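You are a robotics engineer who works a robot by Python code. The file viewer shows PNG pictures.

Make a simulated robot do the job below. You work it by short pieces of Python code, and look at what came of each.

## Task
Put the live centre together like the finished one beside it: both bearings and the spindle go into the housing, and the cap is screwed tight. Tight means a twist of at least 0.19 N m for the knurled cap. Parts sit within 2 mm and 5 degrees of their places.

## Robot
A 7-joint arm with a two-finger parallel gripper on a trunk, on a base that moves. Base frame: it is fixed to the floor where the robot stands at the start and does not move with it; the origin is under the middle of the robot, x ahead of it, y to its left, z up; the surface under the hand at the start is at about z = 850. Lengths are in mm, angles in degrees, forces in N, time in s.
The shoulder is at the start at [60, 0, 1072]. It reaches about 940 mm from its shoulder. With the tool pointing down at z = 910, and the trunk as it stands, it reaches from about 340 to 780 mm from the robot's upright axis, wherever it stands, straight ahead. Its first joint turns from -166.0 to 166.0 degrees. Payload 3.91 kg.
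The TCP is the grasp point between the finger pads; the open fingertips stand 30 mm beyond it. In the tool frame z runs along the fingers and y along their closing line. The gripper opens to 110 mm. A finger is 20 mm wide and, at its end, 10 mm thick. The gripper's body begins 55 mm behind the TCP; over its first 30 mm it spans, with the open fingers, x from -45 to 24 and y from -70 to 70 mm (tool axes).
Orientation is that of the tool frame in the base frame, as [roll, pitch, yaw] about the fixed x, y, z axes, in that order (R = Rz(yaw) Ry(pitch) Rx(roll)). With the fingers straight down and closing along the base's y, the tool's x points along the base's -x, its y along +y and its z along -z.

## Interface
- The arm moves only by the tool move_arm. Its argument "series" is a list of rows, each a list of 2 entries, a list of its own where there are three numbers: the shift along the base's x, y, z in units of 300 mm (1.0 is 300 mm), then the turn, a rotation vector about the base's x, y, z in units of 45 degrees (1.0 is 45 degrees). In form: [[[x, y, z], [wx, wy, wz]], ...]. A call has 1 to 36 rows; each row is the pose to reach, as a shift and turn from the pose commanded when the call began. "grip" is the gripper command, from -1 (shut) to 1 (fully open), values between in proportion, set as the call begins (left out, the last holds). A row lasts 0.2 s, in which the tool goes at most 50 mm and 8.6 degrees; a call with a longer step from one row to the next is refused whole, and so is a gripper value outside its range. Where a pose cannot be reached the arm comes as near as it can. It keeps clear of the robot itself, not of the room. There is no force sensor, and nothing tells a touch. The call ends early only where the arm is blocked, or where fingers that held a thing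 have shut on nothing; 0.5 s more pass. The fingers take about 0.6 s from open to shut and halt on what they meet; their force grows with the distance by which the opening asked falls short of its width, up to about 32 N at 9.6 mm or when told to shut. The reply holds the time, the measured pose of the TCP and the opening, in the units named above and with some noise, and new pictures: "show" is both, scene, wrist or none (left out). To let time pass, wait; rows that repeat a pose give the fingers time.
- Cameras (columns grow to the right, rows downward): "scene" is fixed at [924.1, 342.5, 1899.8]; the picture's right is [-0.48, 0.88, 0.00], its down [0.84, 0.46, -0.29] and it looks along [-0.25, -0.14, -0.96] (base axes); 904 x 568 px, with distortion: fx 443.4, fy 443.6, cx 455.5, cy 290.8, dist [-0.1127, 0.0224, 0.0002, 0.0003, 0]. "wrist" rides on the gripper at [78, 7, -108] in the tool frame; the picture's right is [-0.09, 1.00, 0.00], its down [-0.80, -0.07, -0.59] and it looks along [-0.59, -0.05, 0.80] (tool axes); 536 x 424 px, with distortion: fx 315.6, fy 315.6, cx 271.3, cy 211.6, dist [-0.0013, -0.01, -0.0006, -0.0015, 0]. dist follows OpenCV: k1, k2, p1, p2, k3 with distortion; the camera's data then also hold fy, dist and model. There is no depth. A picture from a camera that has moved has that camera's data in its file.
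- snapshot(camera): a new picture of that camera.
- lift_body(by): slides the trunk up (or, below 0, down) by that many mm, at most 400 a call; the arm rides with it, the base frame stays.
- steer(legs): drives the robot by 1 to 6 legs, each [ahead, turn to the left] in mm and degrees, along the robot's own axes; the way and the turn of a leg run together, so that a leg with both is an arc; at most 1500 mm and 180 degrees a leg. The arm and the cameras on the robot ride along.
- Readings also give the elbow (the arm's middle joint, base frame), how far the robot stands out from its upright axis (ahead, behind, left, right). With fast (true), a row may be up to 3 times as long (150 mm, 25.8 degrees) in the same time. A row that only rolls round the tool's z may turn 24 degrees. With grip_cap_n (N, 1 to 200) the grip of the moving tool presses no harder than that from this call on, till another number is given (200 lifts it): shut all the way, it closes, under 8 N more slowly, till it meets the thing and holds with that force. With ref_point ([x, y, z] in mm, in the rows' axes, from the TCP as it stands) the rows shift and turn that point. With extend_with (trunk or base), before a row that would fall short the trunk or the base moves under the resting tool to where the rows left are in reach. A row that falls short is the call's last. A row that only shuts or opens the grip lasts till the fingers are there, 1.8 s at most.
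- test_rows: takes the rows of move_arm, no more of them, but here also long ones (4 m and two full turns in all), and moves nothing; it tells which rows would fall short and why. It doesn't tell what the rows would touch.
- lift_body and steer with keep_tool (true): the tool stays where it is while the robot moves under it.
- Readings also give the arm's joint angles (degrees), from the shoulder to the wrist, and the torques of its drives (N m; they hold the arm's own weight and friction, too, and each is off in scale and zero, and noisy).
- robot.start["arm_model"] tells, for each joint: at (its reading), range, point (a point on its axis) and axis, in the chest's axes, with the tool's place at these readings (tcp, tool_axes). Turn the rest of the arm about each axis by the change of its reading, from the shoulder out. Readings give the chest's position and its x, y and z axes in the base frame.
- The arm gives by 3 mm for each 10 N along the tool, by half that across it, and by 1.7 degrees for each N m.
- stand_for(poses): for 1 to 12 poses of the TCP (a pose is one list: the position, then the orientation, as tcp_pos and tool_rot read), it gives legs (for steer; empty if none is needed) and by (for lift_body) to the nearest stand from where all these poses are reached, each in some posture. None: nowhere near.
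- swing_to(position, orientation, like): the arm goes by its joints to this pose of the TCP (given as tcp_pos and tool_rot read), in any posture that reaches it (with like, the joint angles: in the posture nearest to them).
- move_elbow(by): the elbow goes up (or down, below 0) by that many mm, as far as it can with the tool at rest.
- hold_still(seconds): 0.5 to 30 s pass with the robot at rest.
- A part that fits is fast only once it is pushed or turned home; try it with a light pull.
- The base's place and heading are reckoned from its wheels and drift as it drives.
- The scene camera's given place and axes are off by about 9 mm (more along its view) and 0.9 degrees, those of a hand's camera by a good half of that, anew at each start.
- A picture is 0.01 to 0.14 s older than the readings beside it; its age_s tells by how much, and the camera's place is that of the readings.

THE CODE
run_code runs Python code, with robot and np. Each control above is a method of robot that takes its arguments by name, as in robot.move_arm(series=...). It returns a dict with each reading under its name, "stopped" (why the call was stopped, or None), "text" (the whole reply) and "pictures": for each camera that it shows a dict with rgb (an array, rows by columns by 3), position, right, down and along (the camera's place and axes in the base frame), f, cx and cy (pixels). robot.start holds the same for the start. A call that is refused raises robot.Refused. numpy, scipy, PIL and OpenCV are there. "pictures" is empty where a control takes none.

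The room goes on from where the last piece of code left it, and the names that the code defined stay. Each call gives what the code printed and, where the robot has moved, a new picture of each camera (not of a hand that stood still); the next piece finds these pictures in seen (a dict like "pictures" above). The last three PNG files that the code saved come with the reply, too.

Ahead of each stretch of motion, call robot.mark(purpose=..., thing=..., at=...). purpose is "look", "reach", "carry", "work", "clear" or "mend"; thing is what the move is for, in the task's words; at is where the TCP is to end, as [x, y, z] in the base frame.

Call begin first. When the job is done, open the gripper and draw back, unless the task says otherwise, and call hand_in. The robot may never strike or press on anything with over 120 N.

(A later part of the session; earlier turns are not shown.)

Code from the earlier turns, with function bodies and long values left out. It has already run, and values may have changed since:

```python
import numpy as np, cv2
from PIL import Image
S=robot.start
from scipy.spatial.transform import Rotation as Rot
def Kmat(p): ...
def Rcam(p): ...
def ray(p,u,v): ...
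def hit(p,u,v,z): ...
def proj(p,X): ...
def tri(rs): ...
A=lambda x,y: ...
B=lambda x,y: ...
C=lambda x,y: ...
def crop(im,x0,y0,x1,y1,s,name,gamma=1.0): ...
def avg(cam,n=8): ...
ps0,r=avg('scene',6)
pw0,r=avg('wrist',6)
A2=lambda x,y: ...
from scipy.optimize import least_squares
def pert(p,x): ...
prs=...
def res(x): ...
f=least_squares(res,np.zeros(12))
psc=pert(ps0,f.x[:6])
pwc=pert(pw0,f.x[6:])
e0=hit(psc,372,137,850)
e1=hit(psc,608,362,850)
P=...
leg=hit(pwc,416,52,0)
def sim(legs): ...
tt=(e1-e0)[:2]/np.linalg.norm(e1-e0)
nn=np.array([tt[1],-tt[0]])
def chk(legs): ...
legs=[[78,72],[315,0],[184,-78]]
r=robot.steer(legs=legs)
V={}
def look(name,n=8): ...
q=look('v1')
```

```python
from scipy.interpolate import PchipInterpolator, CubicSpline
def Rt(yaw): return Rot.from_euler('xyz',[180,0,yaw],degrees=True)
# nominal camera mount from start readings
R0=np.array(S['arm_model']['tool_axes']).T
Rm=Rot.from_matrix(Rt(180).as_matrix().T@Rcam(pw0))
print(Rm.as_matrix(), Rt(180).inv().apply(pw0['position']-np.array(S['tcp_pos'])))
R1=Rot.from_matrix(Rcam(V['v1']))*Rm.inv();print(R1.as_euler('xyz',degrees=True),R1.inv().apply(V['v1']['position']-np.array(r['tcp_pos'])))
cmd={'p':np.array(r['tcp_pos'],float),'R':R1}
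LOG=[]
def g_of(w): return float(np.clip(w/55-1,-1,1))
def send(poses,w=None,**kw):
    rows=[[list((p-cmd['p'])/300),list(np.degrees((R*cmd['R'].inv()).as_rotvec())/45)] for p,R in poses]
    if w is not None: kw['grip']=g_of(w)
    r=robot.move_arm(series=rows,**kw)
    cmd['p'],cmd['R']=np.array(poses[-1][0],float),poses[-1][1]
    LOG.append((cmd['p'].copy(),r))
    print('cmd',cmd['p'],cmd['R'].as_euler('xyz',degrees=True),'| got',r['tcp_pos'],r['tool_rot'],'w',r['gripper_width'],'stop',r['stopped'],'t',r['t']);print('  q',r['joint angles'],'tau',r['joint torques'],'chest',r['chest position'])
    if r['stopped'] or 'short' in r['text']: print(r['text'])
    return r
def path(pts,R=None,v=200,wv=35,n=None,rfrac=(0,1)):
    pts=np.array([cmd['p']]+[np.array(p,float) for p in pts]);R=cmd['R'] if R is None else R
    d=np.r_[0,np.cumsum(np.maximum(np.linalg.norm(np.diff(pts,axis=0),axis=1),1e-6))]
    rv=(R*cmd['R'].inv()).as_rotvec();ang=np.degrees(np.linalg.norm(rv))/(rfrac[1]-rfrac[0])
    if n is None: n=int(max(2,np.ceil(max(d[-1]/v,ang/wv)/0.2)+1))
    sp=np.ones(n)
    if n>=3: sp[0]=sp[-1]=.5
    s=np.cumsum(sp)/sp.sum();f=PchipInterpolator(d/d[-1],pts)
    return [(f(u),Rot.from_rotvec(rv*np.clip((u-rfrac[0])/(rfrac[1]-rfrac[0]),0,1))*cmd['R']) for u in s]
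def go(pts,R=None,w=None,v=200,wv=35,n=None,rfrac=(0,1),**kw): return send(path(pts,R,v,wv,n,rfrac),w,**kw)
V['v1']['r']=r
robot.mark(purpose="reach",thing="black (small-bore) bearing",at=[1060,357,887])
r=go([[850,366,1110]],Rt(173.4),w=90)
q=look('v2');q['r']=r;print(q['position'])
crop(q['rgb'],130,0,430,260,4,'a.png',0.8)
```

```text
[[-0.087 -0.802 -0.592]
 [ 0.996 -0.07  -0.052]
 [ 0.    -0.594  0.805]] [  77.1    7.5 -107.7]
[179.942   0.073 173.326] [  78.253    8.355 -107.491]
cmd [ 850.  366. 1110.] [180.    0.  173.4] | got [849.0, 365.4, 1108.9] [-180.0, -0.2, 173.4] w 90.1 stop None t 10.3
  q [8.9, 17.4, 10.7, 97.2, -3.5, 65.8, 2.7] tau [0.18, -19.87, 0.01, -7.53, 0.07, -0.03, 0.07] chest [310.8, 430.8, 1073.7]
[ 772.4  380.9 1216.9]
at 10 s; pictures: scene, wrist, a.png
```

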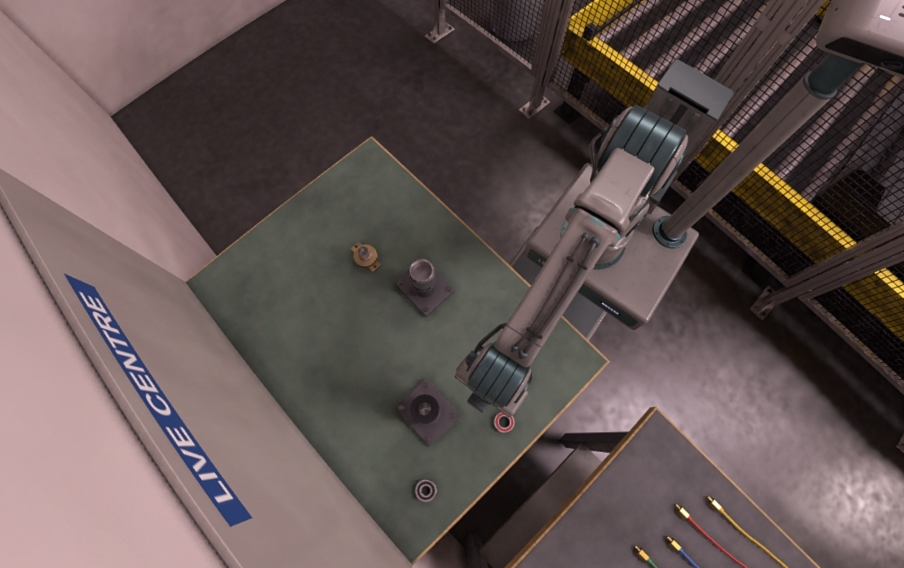

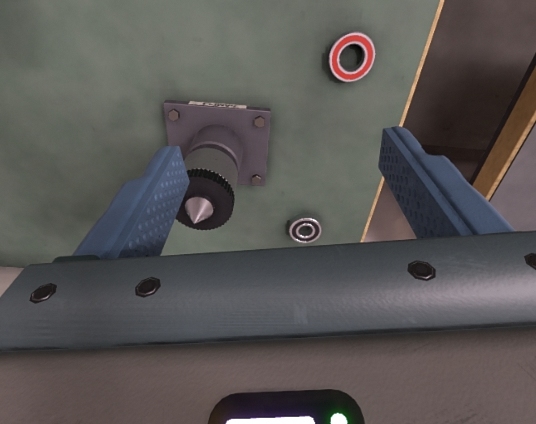

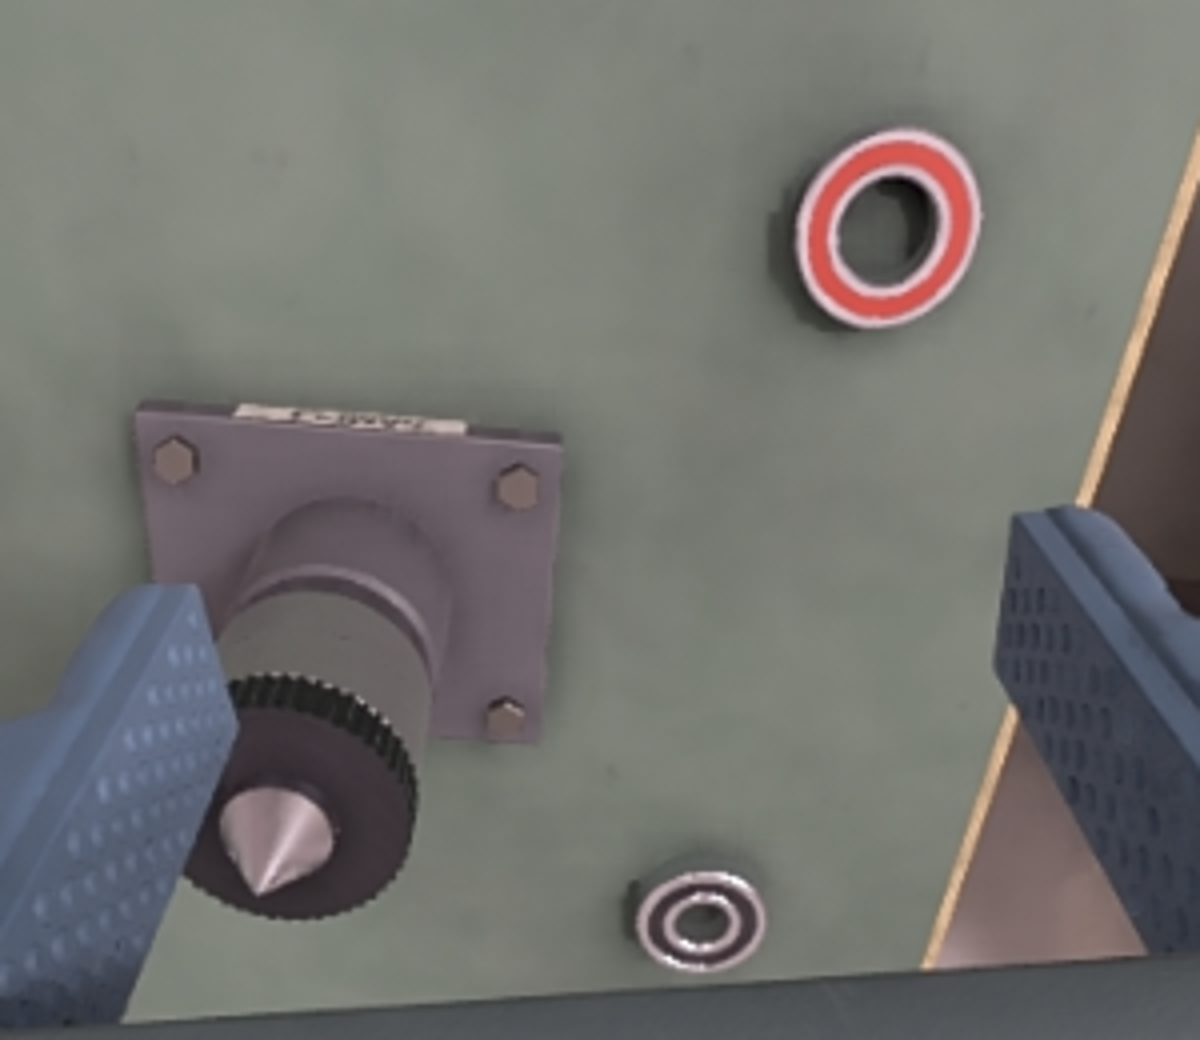

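```python
def px(x0,y0,s): return lambda x,y:(x0+x/s-.5,y0+y/s-.5)
b1=px(200,145,9);c1=px(270,25,8);a2=px(130,0,4);a1=px(0,0,8)
for n,u1,u2 in [('red',c1(535,856),a2(887,229)),('black',b1(958,866),a2(702,921)),('bolt1',b1(166,192),a2(175,461)),('bolt2',b1(680,231),a2(517,488)),('bolt3',b1(648,553),a2(505,717)),('tip',b1(358,880),a2(260,897))]:
    print(n,tri([ray(V['v1'],*u1),ray(V['v2'],*u2)]),hit(V['v1'],*u1,863),hit(V['v2'],*u2,863))
print(hit(V['v1'],*a1(238,548),972))
crop(V['v1']['rgb'],125,135,185,195,14,'a.png',0.7)
crop(V['v1']['rgb'],390,115,450,175,14,'b.png',0.7)
```

```text
red (array([854.805, 451.039, 853.581]), [np.float64(1.2739692616533278), np.float64(1.2739692616533653)]) [851.074 451.048 863.   ] [852.287 448.002 863.   ]
black (array([1109.168,  369.367,  818.146]), [np.float64(1.5572679802599063), np.float64(1.5572679802600002)]) [1068.676  372.531  863.   ] [1071.205  369.284  863.   ]
bolt1 (array([870.089, 250.363, 868.302]), [np.float64(2.0103380976545555), np.float64(2.010338097654507)]) [871.554 250.736 863.   ] [872.539 246.346 863.   ]
bolt2 (array([899.565, 341.439, 862.7  ]), [np.float64(1.7442639586578563), np.float64(1.7442639586577378)]) [899.089 343.21  863.   ] [899.721 339.728 863.   ]
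bolt3 (array([975.11 , 319.737, 858.224]), [np.float64(1.8680057478158667), np.float64(1.868005747815631)]) [970.948 322.224 863.   ] [973.156 318.75  863.   ]
tip (array([ 916.574,  287.789, 1015.47 ]), [np.float64(1.3421877156594026), np.float64(1.3421877156593913)]) [1045.566  240.8    863.   ] [1028.165  215.417  863.   ]
[663.611 119.49  972.   ]
at 10 s; pictures: a.png, b.png
```

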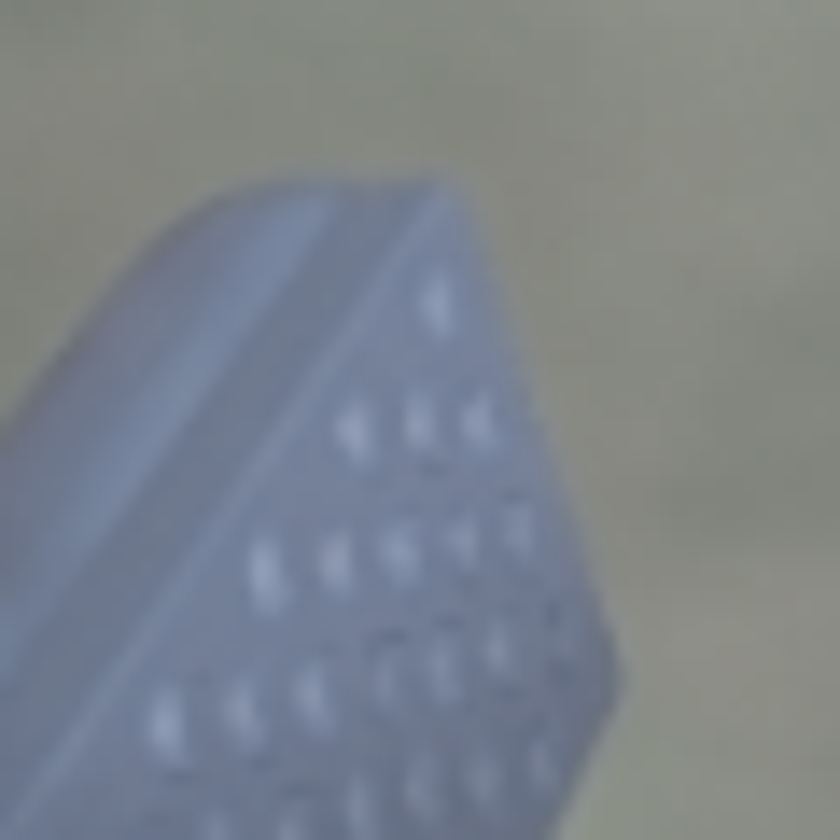

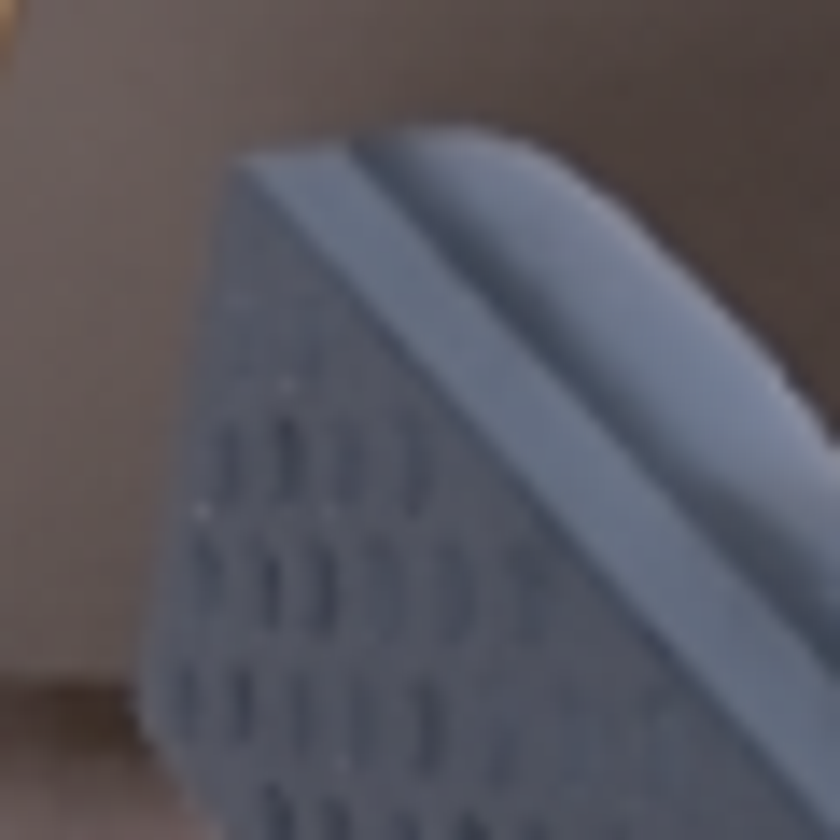

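```python
r=go([[950,366,1050],[1045,365,962]],w=72)
q=look('v3');q['r']=r;print(q['position'])
crop(q['rgb'],180,80,400,230,5,'a.png',0.8)
```

```text
cmd [1045.  365.  962.] [180.    0.  173.4] | got [1043.9, 364.8, 960.5] [-180.0, -0.2, 173.4] w 72.2 stop None t 12.4
  q [2.1, 56.3, 8.4, 54.5, -7.5, 69.7, 5.2] tau [0.5, -32.93, 0.2, -7.68, -0.07, -0.01, 0.06] chest [310.7, 430.8, 1073.7]
[ 968.2  380.1 1069.3]
at 12 s; pictures: scene, wrist, a.png
```

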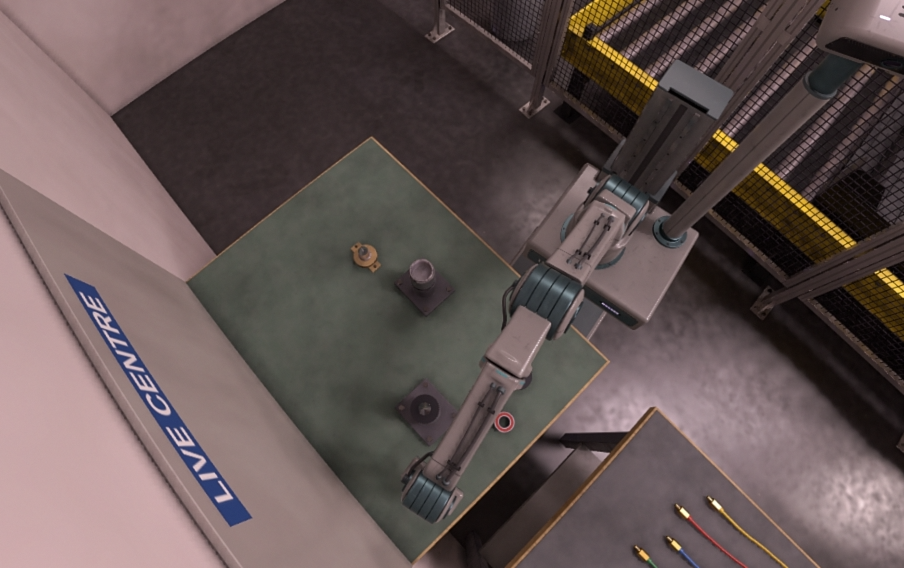

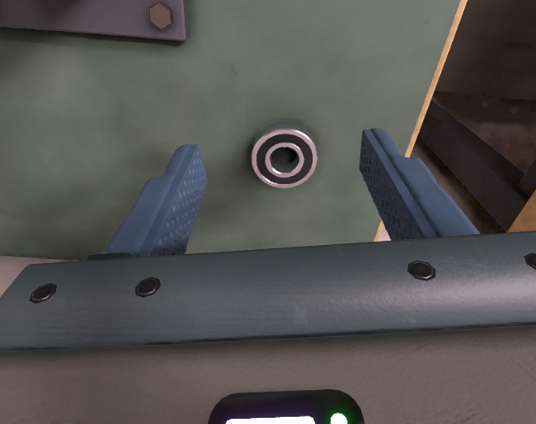

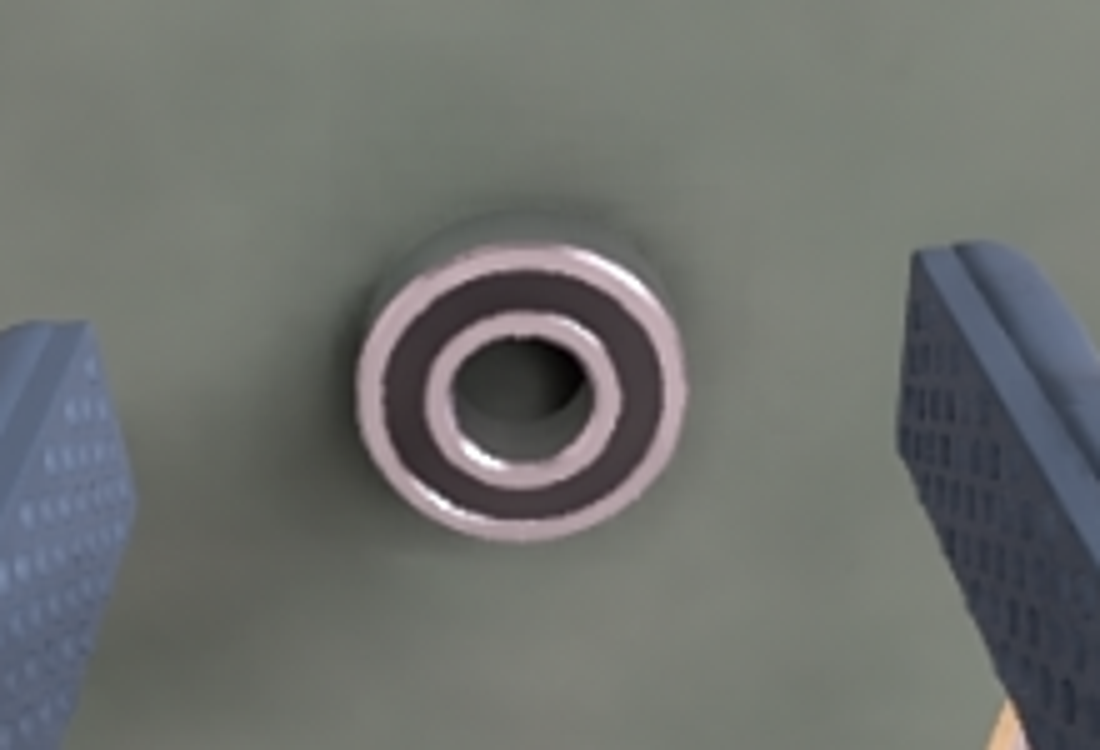

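```python
from scipy.ndimage import map_coordinates, gaussian_filter1d
from PIL import ImageDraw
TM=np.array([77.6,7.0,-108.0])
def toolpose(q):
    R=Rot.from_matrix(Rcam(q))*Rm.inv(); return q['position']-R.apply(TM),R
for k,q in V.items():
    p,R=toolpose(q);print(k,p,R.as_euler('xyz',degrees=True),q['r']['tcp_pos'],q['r']['tool_rot'])
KW=Kmat(pw0);DW=np.array(pw0['dist'])
def projc(c):
    x=c[:,0]/c[:,2];y=c[:,1]/c[:,2];r2=x*x+y*y;k1,k2,p1,p2,_=DW;f=1+k1*r2+k2*r2*r2
    return np.stack([(x*f+2*p1*x*y+p2*(r2+2*x*x))*315.6+271.3,(y*f+p1*(r2+2*y*y)+2*p2*x*y)*315.6+211.6],1)
def mount(he): return TM+he[:3], Rot.from_rotvec(np.radians(he[3:6]))*Rm
def mk(q,pos,R):
    o=dict(q);o['position']=pos;o['right'],o['down'],o['along']=R.as_matrix().T;return o
def camT(q,he): return mk(q,*mount(he))
def camW(q,he,dv=np.zeros(6)):
    p,R=toolpose(q);p=p+dv[:3];R=Rot.from_rotvec(np.radians(dv[3:]))*R;t,Rc=mount(he);return mk(q,p+R.apply(t),R*Rc)
def pj(c,X): return projc((np.atleast_2d(X)-c['position'])@Rcam(c))
def lin(im): return (im/255.)**2.2
def edges(im,uv,nr,sign=0,rng=2.5,thr=4,ch=None):
    s=np.arange(-rng-1,rng+1.01,.1);out=[];ok=[]
    for p,n in zip(uv,nr):
        xy=p+s[:,None]*n
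        if xy.min()<0 or xy[:,0].max()>535 or xy[:,1].max()>423: out.append(p);ok.append(False);continue
        pr=np.stack([map_coordinates(im[...,c],[xy[:,1],xy[:,0]],order=1) for c in range(3)],1)
        g=gaussian_filter1d(pr,5,axis=0,order=1,mode='nearest')*10
        m=np.linalg.norm(g,axis=1)/1.73 if sign==0 else sign*(g@(np.ones(3)/3 if ch is None else np.array(ch)))
        m=m[10:-10];i=np.argmax(m);ok.append(0<i<len(m)-1 and m[i]>thr);out.append(p+s[10+i]*n)
    return np.array(out),np.array(ok)
def circ(c,r,a): return np.array(c)+r*np.stack([np.cos(a),np.sin(a),0*a],1)
def circ_edges(cam,c,r,sign,rng=2,a=None,thr=4,ch=None):
    a=np.radians(np.arange(0,360,6.) if a is None else a)
    uv=pj(cam,circ(c,r,a));t=pj(cam,circ(c,r,a+.01))-uv;n=np.stack([t[:,1],-t[:,0]],1);n/=np.linalg.norm(n,axis=1)[:,None]
    n*=np.sign(np.sum(n*(uv-pj(cam,np.array(c))),1))[:,None]
    e,ok=edges(cam['rgb'],uv,n,sign,rng,thr,ch);ok&=e[:,1]<259-0.06*e[:,0]
    return e[ok]
def rays(e): 
    q=cv2.undistortPointsIter(np.array(e,float)[:,None],KW,DW,None,None,(3,30,1e-9))[:,0];return np.c_[q,np.ones(len(q))]
def circ_res(cam,c,r,e,d=None):
    d=(rays(e) if d is None else d)@Rcam(cam).T;o=cam['position'];X=o+d*((c[2]-o[2])/d[:,2])[:,None]
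    a=np.arctan2(X[:,1]-c[1],X[:,0]-c[0]);uv=pj(cam,circ(c,r,a));t=pj(cam,circ(c,r,a+.002))-uv
    n=np.stack([t[:,1],-t[:,0]],1);n/=np.linalg.norm(n,axis=1)[:,None];return np.sum((e-uv)*n,1)
def show(q,box,s,name,curves=(),pts=(),gamma=.8):
    x0,y0,x1,y1=box;a=(255*(q['rgb'][y0:y1,x0:x1]/255.)**gamma).clip(0,255).astype(np.uint8)
    im=Image.fromarray(a).resize(((x1-x0)*s,(y1-y0)*s),Image.BICUBIC);d=ImageDraw.Draw(im)
    T=lambda p:((p[0]+.5-x0)*s,(p[1]+.5-y0)*s)
    cols=['lime','cyan','yellow','orange','magenta','white']
    for i,c in enumerate(curves): d.line([T(p) for p in c],fill=cols[i%6],width=1)
    for P_ in pts:
        for p in P_: u,v=T(p);d.ellipse([u-1.5,v-1.5,u+1.5,v+1.5],fill='red')
    im.save(name)
AA=np.radians(np.arange(0,361,4))
# finger corners first
fa=px(125,135,14);fb=px(390,115,14);f3=px(180,80,5)
FC=[(110,[fa(455,172),fa(628,682),fb(232,158),fb(135,708)]),(90,[a2(194,583),a2(238,720),a2(1014,515),a2(993,664)]),(72,[f3(87,319),f3(138,500),f3(913,251),f3(896,444)])]
def fcorn(w,hw=10,z=30): return np.array([[hw,-w/2,z],[-hw,-w/2,z],[hw,w/2,z],[-hw,w/2,z]])
def res(x): return np.r_[np.concatenate([(pj(camT(pw0,x),fcorn(w+x[7],x[6]))-np.array(u)).ravel()/.3 for w,u in FC]),x[:6]/[3,3,3,.4,.4,.4],x[7]/.3]
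f=least_squares(res,np.r_[np.zeros(6),10,0]);print(f.x,f.fun*.3);HE=f.x[:6].copy()
c=camW(V['v3'],HE);X=hit(c,*f3(523,400),864);print(X)
es=[circ_edges(c,X,rr,sg,1.8) for rr,sg in[(23.5,-1),(19.8,1),(14,-1)]]
show(V['v3'],(240,115,330,200),10,'a.png',[pj(c,circ(X,rr,AA)) for rr in(23.5,10)]+[pj(c,circ(X-[0,0,14],rr,AA)) for rr in(23.5,10)],es)
crop(V['v3']['rgb'],135,0,200,50,14,'b.png',.8)
crop(V['v2']['rgb'],155,90,280,195,9,'c.png',.8)
```

```text
v1 [ 717.11   373.622 1228.092] [179.942   0.073 173.326] [717.6, 372.2, 1228.6] [-180.0, -0.1, 173.4]
v2 [ 848.829  364.865 1109.028] [-179.959    0.091  173.35 ] [849.0, 365.4, 1108.9] [-180.0, -0.2, 173.4]
v3 [1044.489  364.238  961.304] [179.933   0.009 173.315] [1043.9, 364.8, 960.5] [-180.0, -0.2, 173.4]
[-9.845 -3.743  6.761  0.533 -0.846  0.344  9.49   0.746] [-0.273  0.03  -0.521 -0.88   0.047  0.199  0.356 -0.386  0.305 -0.242
 -0.138  1.306 -0.321 -0.318  0.125  0.843  0.987  0.07  -0.078 -0.08
 -0.371 -0.023 -0.157 -0.475 -0.984 -0.374  0.676  0.4   -0.634  0.258
  0.746]
[1082.144  360.781  864.   ]
at 12 s; pictures: a.png, b.png, c.png
```

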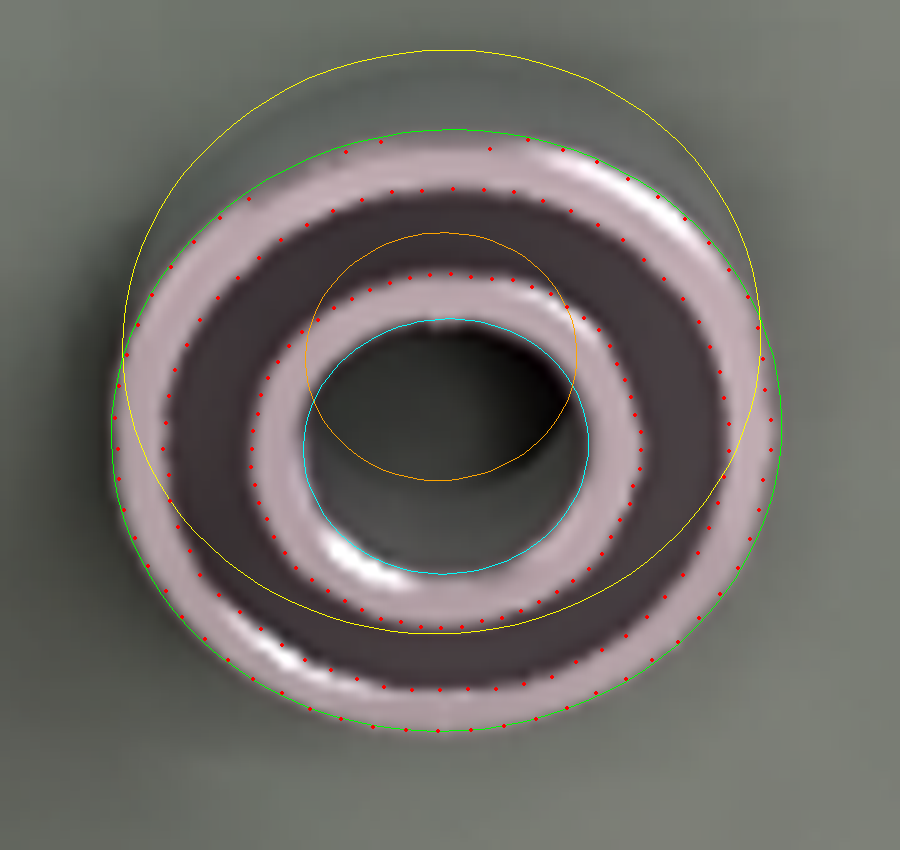

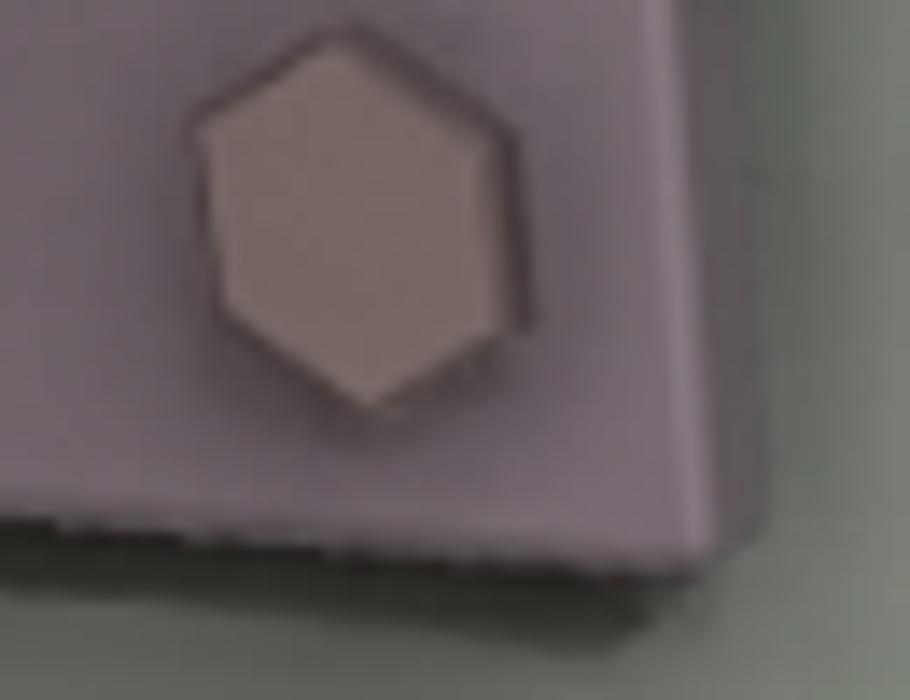

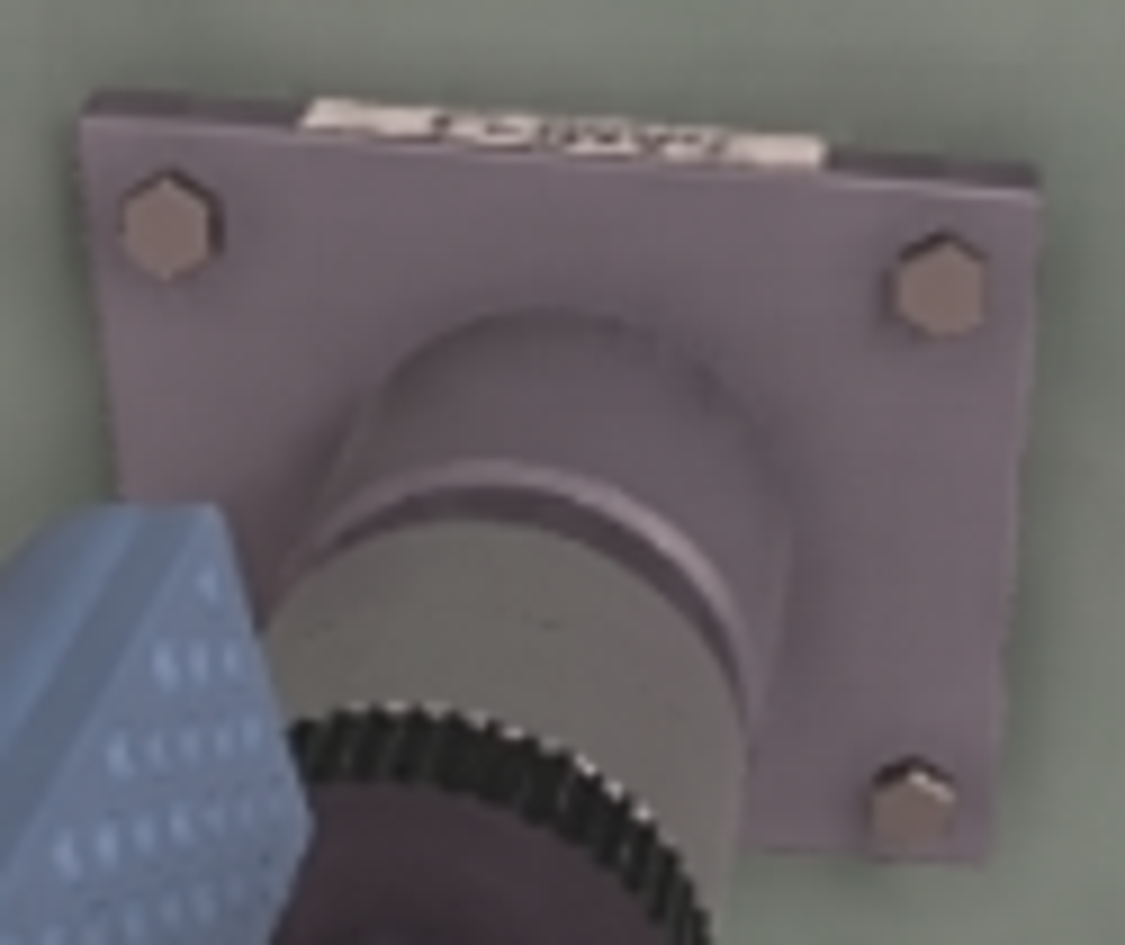

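```python
def rect(c,z,box,res_=1.0):
    x0,y0,x1,y1=box;xs=np.arange(x0,x1,res_);ys=np.arange(y0,y1,res_);X,Y=np.meshgrid(xs,ys,indexing='ij')
    Pw=np.stack([X.ravel(),Y.ravel(),np.full(X.size,z)],1);uv=pj(c,Pw).reshape(*X.shape,2).astype(np.float32)
    cc=((Pw-c['position'])@Rcam(c)).reshape(*X.shape,3)
    im=cv2.remap(c['rgb'].astype(np.float32),uv[...,0],uv[...,1],cv2.INTER_CUBIC)
    ok=(uv[...,0]>1)&(uv[...,0]<534)&(uv[...,1]>1)&(uv[...,1]<257-.06*uv[...,0])&(np.hypot(cc[...,0],cc[...,1])<1.3*cc[...,2])
    return im*ok[...,None],ok
def tex(c,z,box):
    im,ok=rect(c,z,box);sm=cv2.GaussianBlur(im,(0,0),1)
    m=ok&(sm[...,1]>sm[...,0]*1.005)&(sm[...,1]>sm[...,2]*1.03)&(sm[...,1]>60)
    m=cv2.erode(m.astype(np.uint8),np.ones((13,13)))>0
    g=np.log(im.mean(2).clip(1));mf=m.astype(np.float32)
    bl=lambda s:cv2.GaussianBlur(g*mf,(0,0),s)/np.maximum(cv2.GaussianBlur(mf,(0,0),s),1e-3)
    return ((bl(1.3)-bl(5))*mf).astype(np.float32),m
box=(780,100,1200,560)
T_={k:tex(camW(V[k],HE),850,box) for k in V}
Image.fromarray(np.hstack([(128+T_[k][0]*4000).clip(0,255).astype(np.uint8) for k in V])).save('a.png')
```

```text
at 12 s; pictures: a.png
```

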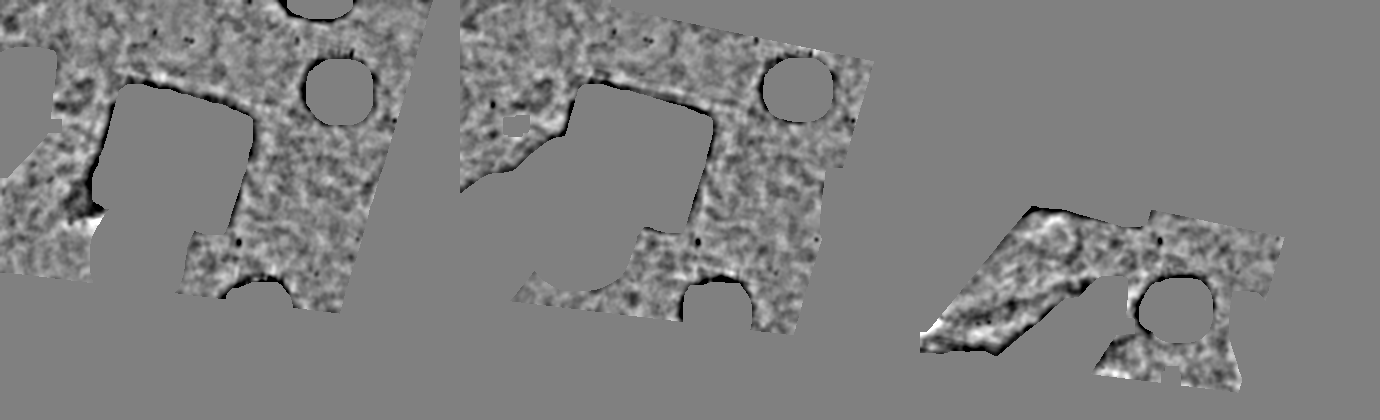

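```python
def match(k1,k2,z,box,h=16,sr=5,step=20,thr=.7):
    c1_,c2_=camW(V[k1],HE),camW(V[k2],HE);(t1,m1),(t2,m2)=tex(c1_,z,box),tex(c2_,z,box);out=[]
    m1=cv2.erode(m1.astype(np.uint8),np.ones((7,7)))>0
    for i in range(h+sr,t1.shape[0]-h-sr,step):
        for j in range(h+sr,t1.shape[1]-h-sr,step):
            if not(m1[i-h:i+h+1,j-h:j+h+1].all() and m2[i-h-sr:i+h+sr+1,j-h-sr:j+h+sr+1].all()):continue
            cc=cv2.matchTemplate(t2[i-h-sr:i+h+sr+1,j-h-sr:j+h+sr+1],t1[i-h:i+h+1,j-h:j+h+1],cv2.TM_CCOEFF_NORMED)
            a,b=np.unravel_index(cc.argmax(),cc.shape)
            if cc.max()<thr or min(a,b)==0 or max(a,b)==2*sr:continue
            pk=lambda l,c,r_:.5*(l-r_)/(l-2*c+r_)
            di=a-sr+pk(*cc[a-1:a+2,b]);dj=b-sr+pk(*cc[a,b-1:b+2])
            out.append(np.r_[pj(c1_,np.array([box[0]+i,box[1]+j,z]))[0],pj(c2_,np.array([box[0]+i+di,box[1]+j+dj,z]))[0]])
    return np.array(out)
MT={}
for a,b in[('v1','v2'),('v2','v3'),('v1','v3')]:
    m=match(a,b,850,box,step=16);print(a,b,len(m))
    if len(m):MT[a,b]=(m,rays(m[:,:2]))
# finger edges (tool frame lines)
def flines(w,hw,z=30):
    L=[]
    for s in(-1,1):
        y=s*w/2
        L+=[([hw-1.5,y,z],[-hw+1.5,y,z]),([-hw,y,z-2],[-hw,y,z-30]),([hw,y,z-3],[hw,y,z-50]),([hw,y+s*.8,z],[hw,y+s*2.6,z])]
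    return np.array(L,float)
FE=[]
def add_f(k,w,hw=9.5,dw=.7,which=range(8)):
    c=camT(V[k],HE)
    for i,(a,b) in enumerate(flines(w+dw,hw)):
        if i not in which: continue
        n=[10,14,20,3][i%4];uv=pj(c,a+np.linspace(0,1,n)[:,None]*(b-a));t=uv[-1]-uv[0];t/=np.linalg.norm(t)
        e,ok=edges(c['rgb'],uv,np.tile([t[1],-t[0]],(n,1)),0,2,2.5);ok&=e[:,1]<255-.06*e[:,0]
        if ok.sum():FE.append((k,w,i,e[ok]))
for k,w in[('v1',110),('v2',90.05),('v3',72.1)]:add_f(k,w)
PAR={'he':HE.copy(),'fin':np.array([9.5,.7]),'zt':np.array([850.]),'black':np.array([1082.,361,864]),'red':hit(camW(V['v2'],HE),*a2(887,229),862),'rb':np.array([19.8,13.7]),'rr':np.array([20.8,15.3])}
for k in V:PAR[k]=np.zeros(6)
CE=[]
def addc(k,cn,rn,ri,e,sd=.25,dz=None):
    if len(e):CE.append((k,cn,rn,ri,e,rays(e),sd,dz))
for k,uv in[('v1',b1(958,866)),('v2',a2(702,922)),('v3',f3(523,400))]:
    c=camW(V[k],HE);X=hit(c,*uv,864)
    for i,(rr,sg) in enumerate([(19.8,1),(13.7,-1)]):addc(k,'black','rb',i,circ_edges(c,X,rr,sg,1.5),.3 if k=='v3' else .6)
RED=[1,-.5,-.5]
for k,uv in[('v1',c1(535,856)),('v2',a2(887,230))]:
    c=camW(V[k],HE);X=hit(c,*uv,862)
    for i,(rr,sg) in enumerate([(20.8,1),(15.3,-1)]):addc(k,'red','rr',i,circ_edges(c,X,rr,sg,1.5,ch=[0,.5,.5]),.5)
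c2=px(155,90,9);b3=px(135,0,14)
PT={'sb1':[('v1',b1(166,192)),('v2',c2(166,229))],'sb2':[('v1',b1(680,231)),('v2',c2(941,291))],'sb3':[('v1',b1(648,553)),('v2',c2(912,812)),('v3',b3(354,226))],'stip':[('v1',b1(358,880)),('v2',a2(260,897))]}
for n,o in PT.items():PAR[n]=tri([ray(camW(V[k],HE),*u) for k,u in o])[0]
EXTRA=[]
def resid(P_,det=False):
    he=P_['he'];cams={k:camW(V[k],he,P_[k]) for k in V if k in P_};o={}
    ct=camT(pw0,he);cams['tool']=ct
    o['he']=he/[6,4,6,.5,.5,.5]
    for k in cams:
        if k!='tool':o['dv'+k]=P_[k]/[.3,.3,.3,.06,.06,.06]
    o['fin']=(P_['fin']-[10,0])/[.5,.5]
    l=[]
    for k,w,i,e in FE:
        uv=pj(ct,flines(w+P_['fin'][1],P_['fin'][0])[i]);t=uv[1]-uv[0];t/=np.linalg.norm(t);l.append((e-uv[0])@[t[1],-t[0]]/(.5 if i%4!=2 else 1.))
    o['fe']=np.concatenate(l)
    for (a,b),(m,d) in MT.items():
        d=d@Rcam(cams[a]).T;p=cams[a]['position'];X=p+d*((P_['zt'][0]-p[2])/d[:,2])[:,None];o['mt'+a+b]=(pj(cams[b],X)-m[:,2:]).ravel()/.4
    for j,(k,cn,rn,ri,e,d,sd,dz) in enumerate(CE):
        c=P_[cn]+[0,0,0 if dz is None else (P_[dz][0] if isinstance(dz,str) else dz)]
        o[f'c{j}{k}{cn}{ri}']=circ_res(cams[k],c,P_[rn][ri],e,d)/sd
    for n,ob in PT.items(): o['p'+n]=np.concatenate([pj(cams[k],P_[n])[0]-u for k,u in ob])/.3
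    for j,fn in enumerate(EXTRA):o[f'x{j}']=np.atleast_1d(fn(P_,cams))
    return o if det else np.concatenate(list(o.values()))
def solve(free=None,verbose=True):
    global HE
    keys=list(PAR) if free is None else free;sz=np.cumsum([0]+[len(PAR[k]) for k in keys])
    un=lambda x:{**PAR,**{k:x[sz[i]:sz[i+1]] for i,k in enumerate(keys)}}
    x0=np.concatenate([PAR[k] for k in keys])
    f=least_squares(lambda x:resid(un(x0+x)),0*x0,loss='soft_l1',max_nfev=25,x_scale='jac');PAR.update(un(x0+f.x));HE=PAR['he']
    sd=np.sqrt(np.diag(np.linalg.pinv(f.jac.T@f.jac)))
    for i,k in enumerate(keys):print(k,PAR[k].round(2),'+-',sd[sz[i]:sz[i+1]].round(2))
    if verbose:print({k:round(float(np.sqrt(np.mean(v**2))),2) for k,v in resid(PAR,True).items()})
solve()
ct=camT(pw0,HE)
show(V['v3'],(160,110,420,260),5,'a.png',[pj(ct,l) for l in flines(72.1+PAR['fin'][1],PAR['fin'][0])],[e for k,w,i,e in FE if k=='v3'])
```

```text
v1 v2 74
v2 v3 4
v1 v3 4
he [-10.17  -4.41   5.2    0.24  -0.42   0.39] +- [0.26 0.21 0.38 0.07 0.09 0.06]
fin [9.87 1.38] +- [0.05 0.25]
zt [849.81] +- [0.82]
black [1082.47  360.86  862.5 ] +- [0.71 0.37 1.1 ]
red [865.23 441.06 860.49] +- [0.41 0.39 1.01]
rb [19.96 13.91] +- [0.1  0.08]
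rr [20.59 15.6 ] +- [0.08 0.07]
v1 [ 0.16 -0.22  0.19 -0.06 -0.09  0.01] +- [0.32 0.38 0.35 0.07 0.07 0.04]
v2 [-0.07  0.65 -0.05  0.07 -0.01 -0.04] +- [0.25 0.45 0.25 0.08 0.05 0.05]
v3 [-0.08 -0.1  -0.12 -0.02  0.01  0.02] +- [0.3  0.31 0.31 0.06 0.06 0.06]
sb1 [881.33 242.06 866.88] +- [1.21 1.35 3.44]
sb2 [909.41 333.48 865.57] +- [1.55 0.61 3.63]
sb3 [982.16 311.85 865.66] +- [0.45 0.45 1.1 ]
stip [ 932.13  277.28 1006.45] +- [2.21 1.28 2.93]
{'he': 1.03, 'dvv1': 0.85, 'dvv2': 1.03, 'dvv3': 0.29, 'fin': 1.95, 'fe': 0.64, 'mtv1v2': 0.52, 'mtv2v3': 0.68, 'mtv1v3': 0.76, 'c0v1black0': 0.39, 'c1v1black1': 0.33, 'c2v2black0': 0.47, 'c3v2black1': 0.38, 'c4v3black0': 0.69, 'c5v3black1': 0.67, 'c6v1red0': 0.5, 'c7v1red1': 0.42, 'c8v2red0': 0.35, 'c9v2red1': 0.32, 'psb1': 0.55, 'psb2': 0.0, 'psb3': 0.93, 'pstip': 0.53}
at 12 s; pictures: a.png
```

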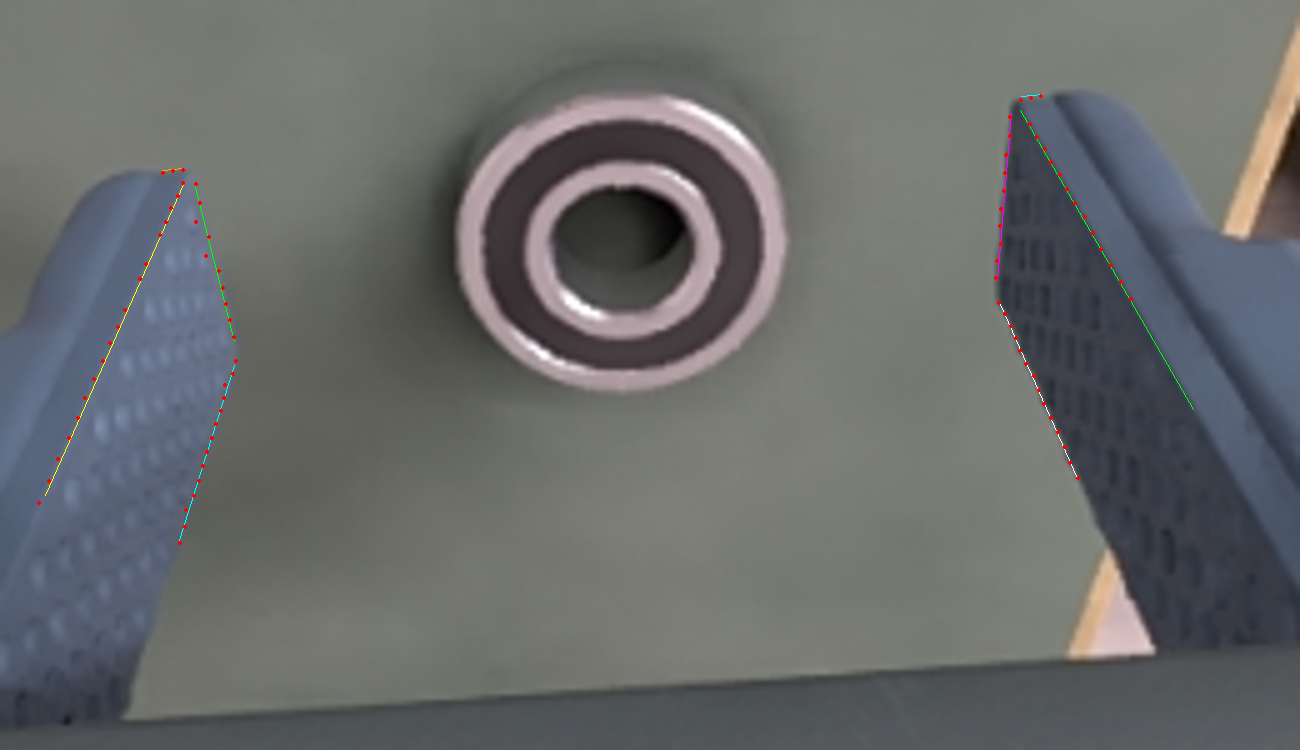

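```python
cmd['p']=cmd['p']-[.8,.7,.9]   # bookkeeping: first reading was noisy
robot.mark(purpose="reach",thing="black (small-bore) bearing",at=[1082,361,887])
r=go([[1078,361.3,915],[1082.2,360.9,887]],w=62,v=110)
q=look('v4');q['r']=r;print(toolpose(q)[0],toolpose(q)[1].as_euler('xyz',degrees=True))
PAR['v4']=np.zeros(6)
c=camW(q,HE);X=PAR['black']
es=[circ_edges(c,X,rr,sg,2.5) for rr,sg in[(19.9,1),(13.9,-1)]]
show(q,(190,100,380,230),6,'a.png',[pj(c,circ([*X[:2],z],rr,AA)) for z in(863.5,850) for rr in(23.5,10)],es)
```

```text
cmd [1082.2  360.9  887. ] [180.    0.  173.4] | got [1083.3, 362.9, 887.3] [-179.9, -0.2, 173.4] w 61.8 stop None t 13.8
  q [0.6, 70.7, 7.8, 37.4, -7.8, 72.4, 4.4] tau [-0.02, -34.2, 0.07, -8.17, -0.07, -0.01, 0.05] chest [310.9, 430.8, 1073.7]
[1083.144  363.84   886.272] [-179.961    0.05   173.323]
at 14 s; pictures: scene, wrist, a.png
```

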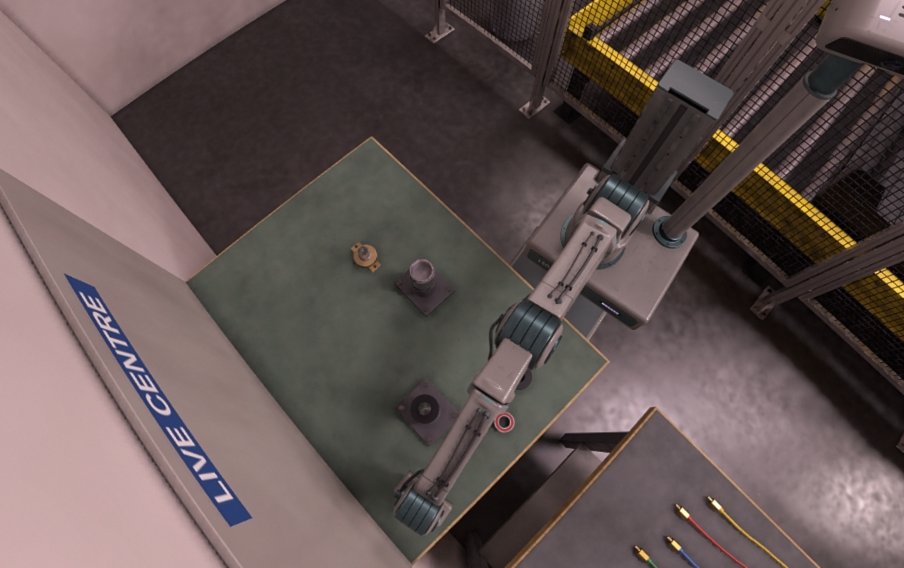

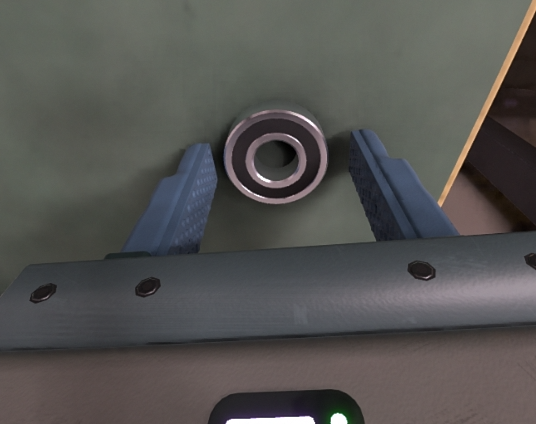

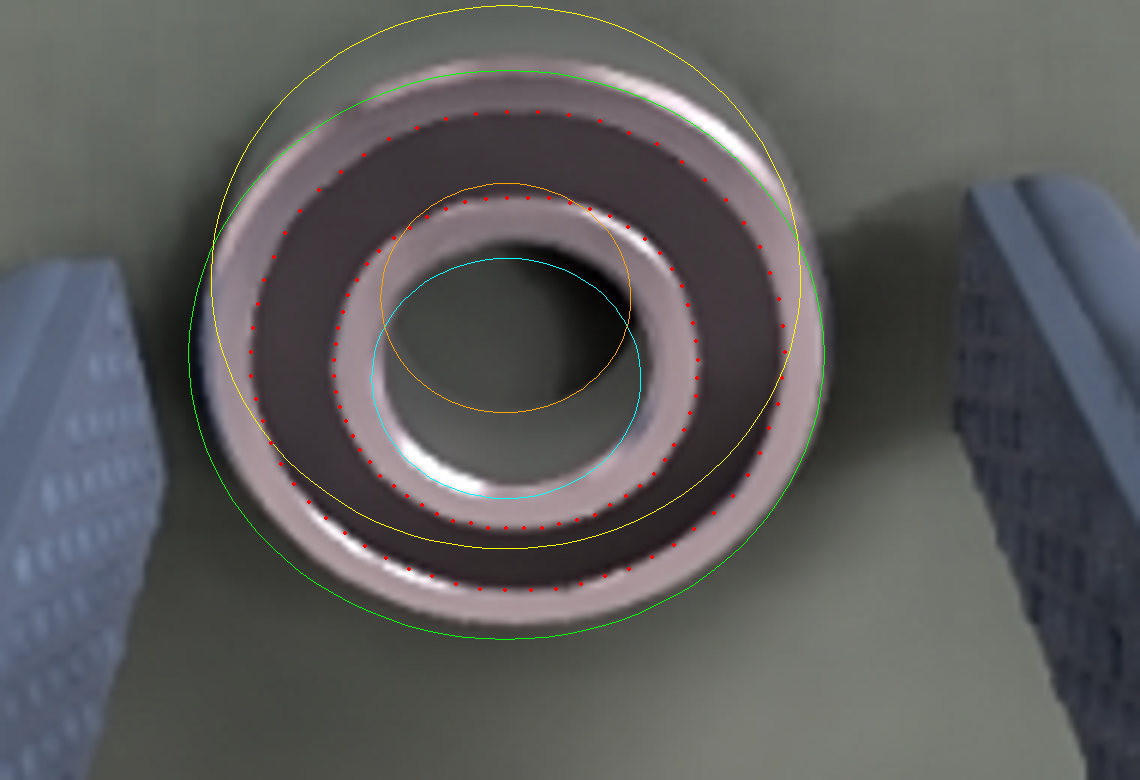

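```python
def remount():
    global Rm0,TM0
    qs=[(pw0,S)]+[(q,q['r']) for q in V.values()]
    Rs=[Rot.from_euler('xyz',r_['tool_rot'],degrees=True) for q,r_ in qs]
    Rm0=Rot.concatenate([R.inv()*Rot.from_matrix(Rcam(q)) for R,(q,_) in zip(Rs,qs)]).mean()
    ts=np.array([R.inv().apply(q['position']-r_['tcp_pos']) for R,(q,r_) in zip(Rs,qs)]);TM0=np.clip(ts.mean(0),[77.5,6.5,-108.5],[78.5,7.1,-107.5])
    for q in V.values():
        R=Rot.concatenate([Rot.from_matrix(Rcam(q))*Rm0.inv(),Rot.from_euler('xyz',q['r']['tool_rot'],degrees=True)]).mean()
        q['tp']=(.5*(q['position']-R.apply(TM0)+q['r']['tcp_pos']),R)
    return ts.mean(0),ts.std(0)
def toolpose(q): return q['tp']
print(remount())
for i in(0,1):addc('v4','black','rb',i,es[i],.3)
add_f('v4',62,9.87,1.38)
m=match('v3','v4',850,(980,200,1250,520),h=12,sr=4,step=12);print(len(m))
if len(m):MT['v3','v4']=(m,rays(m[:,:2]))
solve()
def tp(k):
    p,R=toolpose(V[k]);return p+PAR[k][:3],Rot.from_rotvec(np.radians(PAR[k][3:]))*R
p,R=tp('v4');print(p,R.inv().apply(PAR['black']-p))
c=camW(q,HE,PAR['v4']);X=PAR['black']
show(q,(190,100,380,230),6,'a.png',[pj(c,circ([*X[:2],z],rr,AA)) for z in(PAR['zt'][0]+14,PAR['zt'][0]) for rr in(23.5,10)])
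```

```text
(array([  77.914,    7.369, -107.572]), array([0.583, 0.725, 0.62 ]))
0
he [-10.09  -4.5    5.19   0.22  -0.45   0.37] +- [0.24 0.14 0.3  0.05 0.1  0.05]
fin [9.89 1.41] +- [0.04 0.17]
zt [849.47] +- [0.62]
black [1082.16  361.12  861.9 ] +- [0.57 0.23 0.79]
red [864.73 441.05 860.26] +- [0.36 0.29 0.89]
rb [20.   13.89] +- [0.09 0.06]
rr [20.6  15.61] +- [0.07 0.07]
v1 [ 0.14 -0.06  0.28 -0.01 -0.12  0.02] +- [0.31 0.28 0.4  0.05 0.09 0.04]
v2 [ 0.06  0.2  -0.02  0.04 -0.09 -0.02] +- [0.25 0.28 0.24 0.06 0.08 0.04]
v3 [ 0.07 -0.1  -0.05 -0.02 -0.01  0.02] +- [0.28 0.21 0.26 0.06 0.06 0.06]
sb1 [881.2  241.85 866.41] +- [1.19 1.32 3.39]
sb2 [909.14 333.43 865.12] +- [1.53 0.55 3.59]
sb3 [981.79 311.93 865.49] +- [0.39 0.37 1.  ]
stip [ 932.58  276.97 1005.69] +- [2.14 1.25 2.82]
v4 [-0.47 -0.02 -0.16 -0.01  0.02 -0.  ] +- [0.37 0.23 0.3  0.06 0.06 0.06]
{'he': 1.03, 'dvv1': 0.91, 'dvv2': 0.71, 'dvv3': 0.25, 'dvv4': 0.69, 'fin': 2.0, 'fe': 0.67, 'mtv1v2': 0.52, 'mtv2v3': 0.65, 'mtv1v3': 0.75, 'c0v1black0': 0.41, 'c1v1black1': 0.34, 'c2v2black0': 0.5, 'c3v2black1': 0.38, 'c4v3black0': 0.72, 'c5v3black1': 0.65, 'c6v1red0': 0.5, 'c7v1red1': 0.42, 'c8v2red0': 0.35, 'c9v2red1': 0.32, 'c10v4black0': 0.61, 'c11v4black1': 0.95, 'psb1': 0.55, 'psb2': 0.01, 'psb3': 0.97, 'pstip': 0.55}
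[1082.706  363.309  886.698] [ 0.208 -2.198 24.806]
at 14 s; pictures: a.png
```

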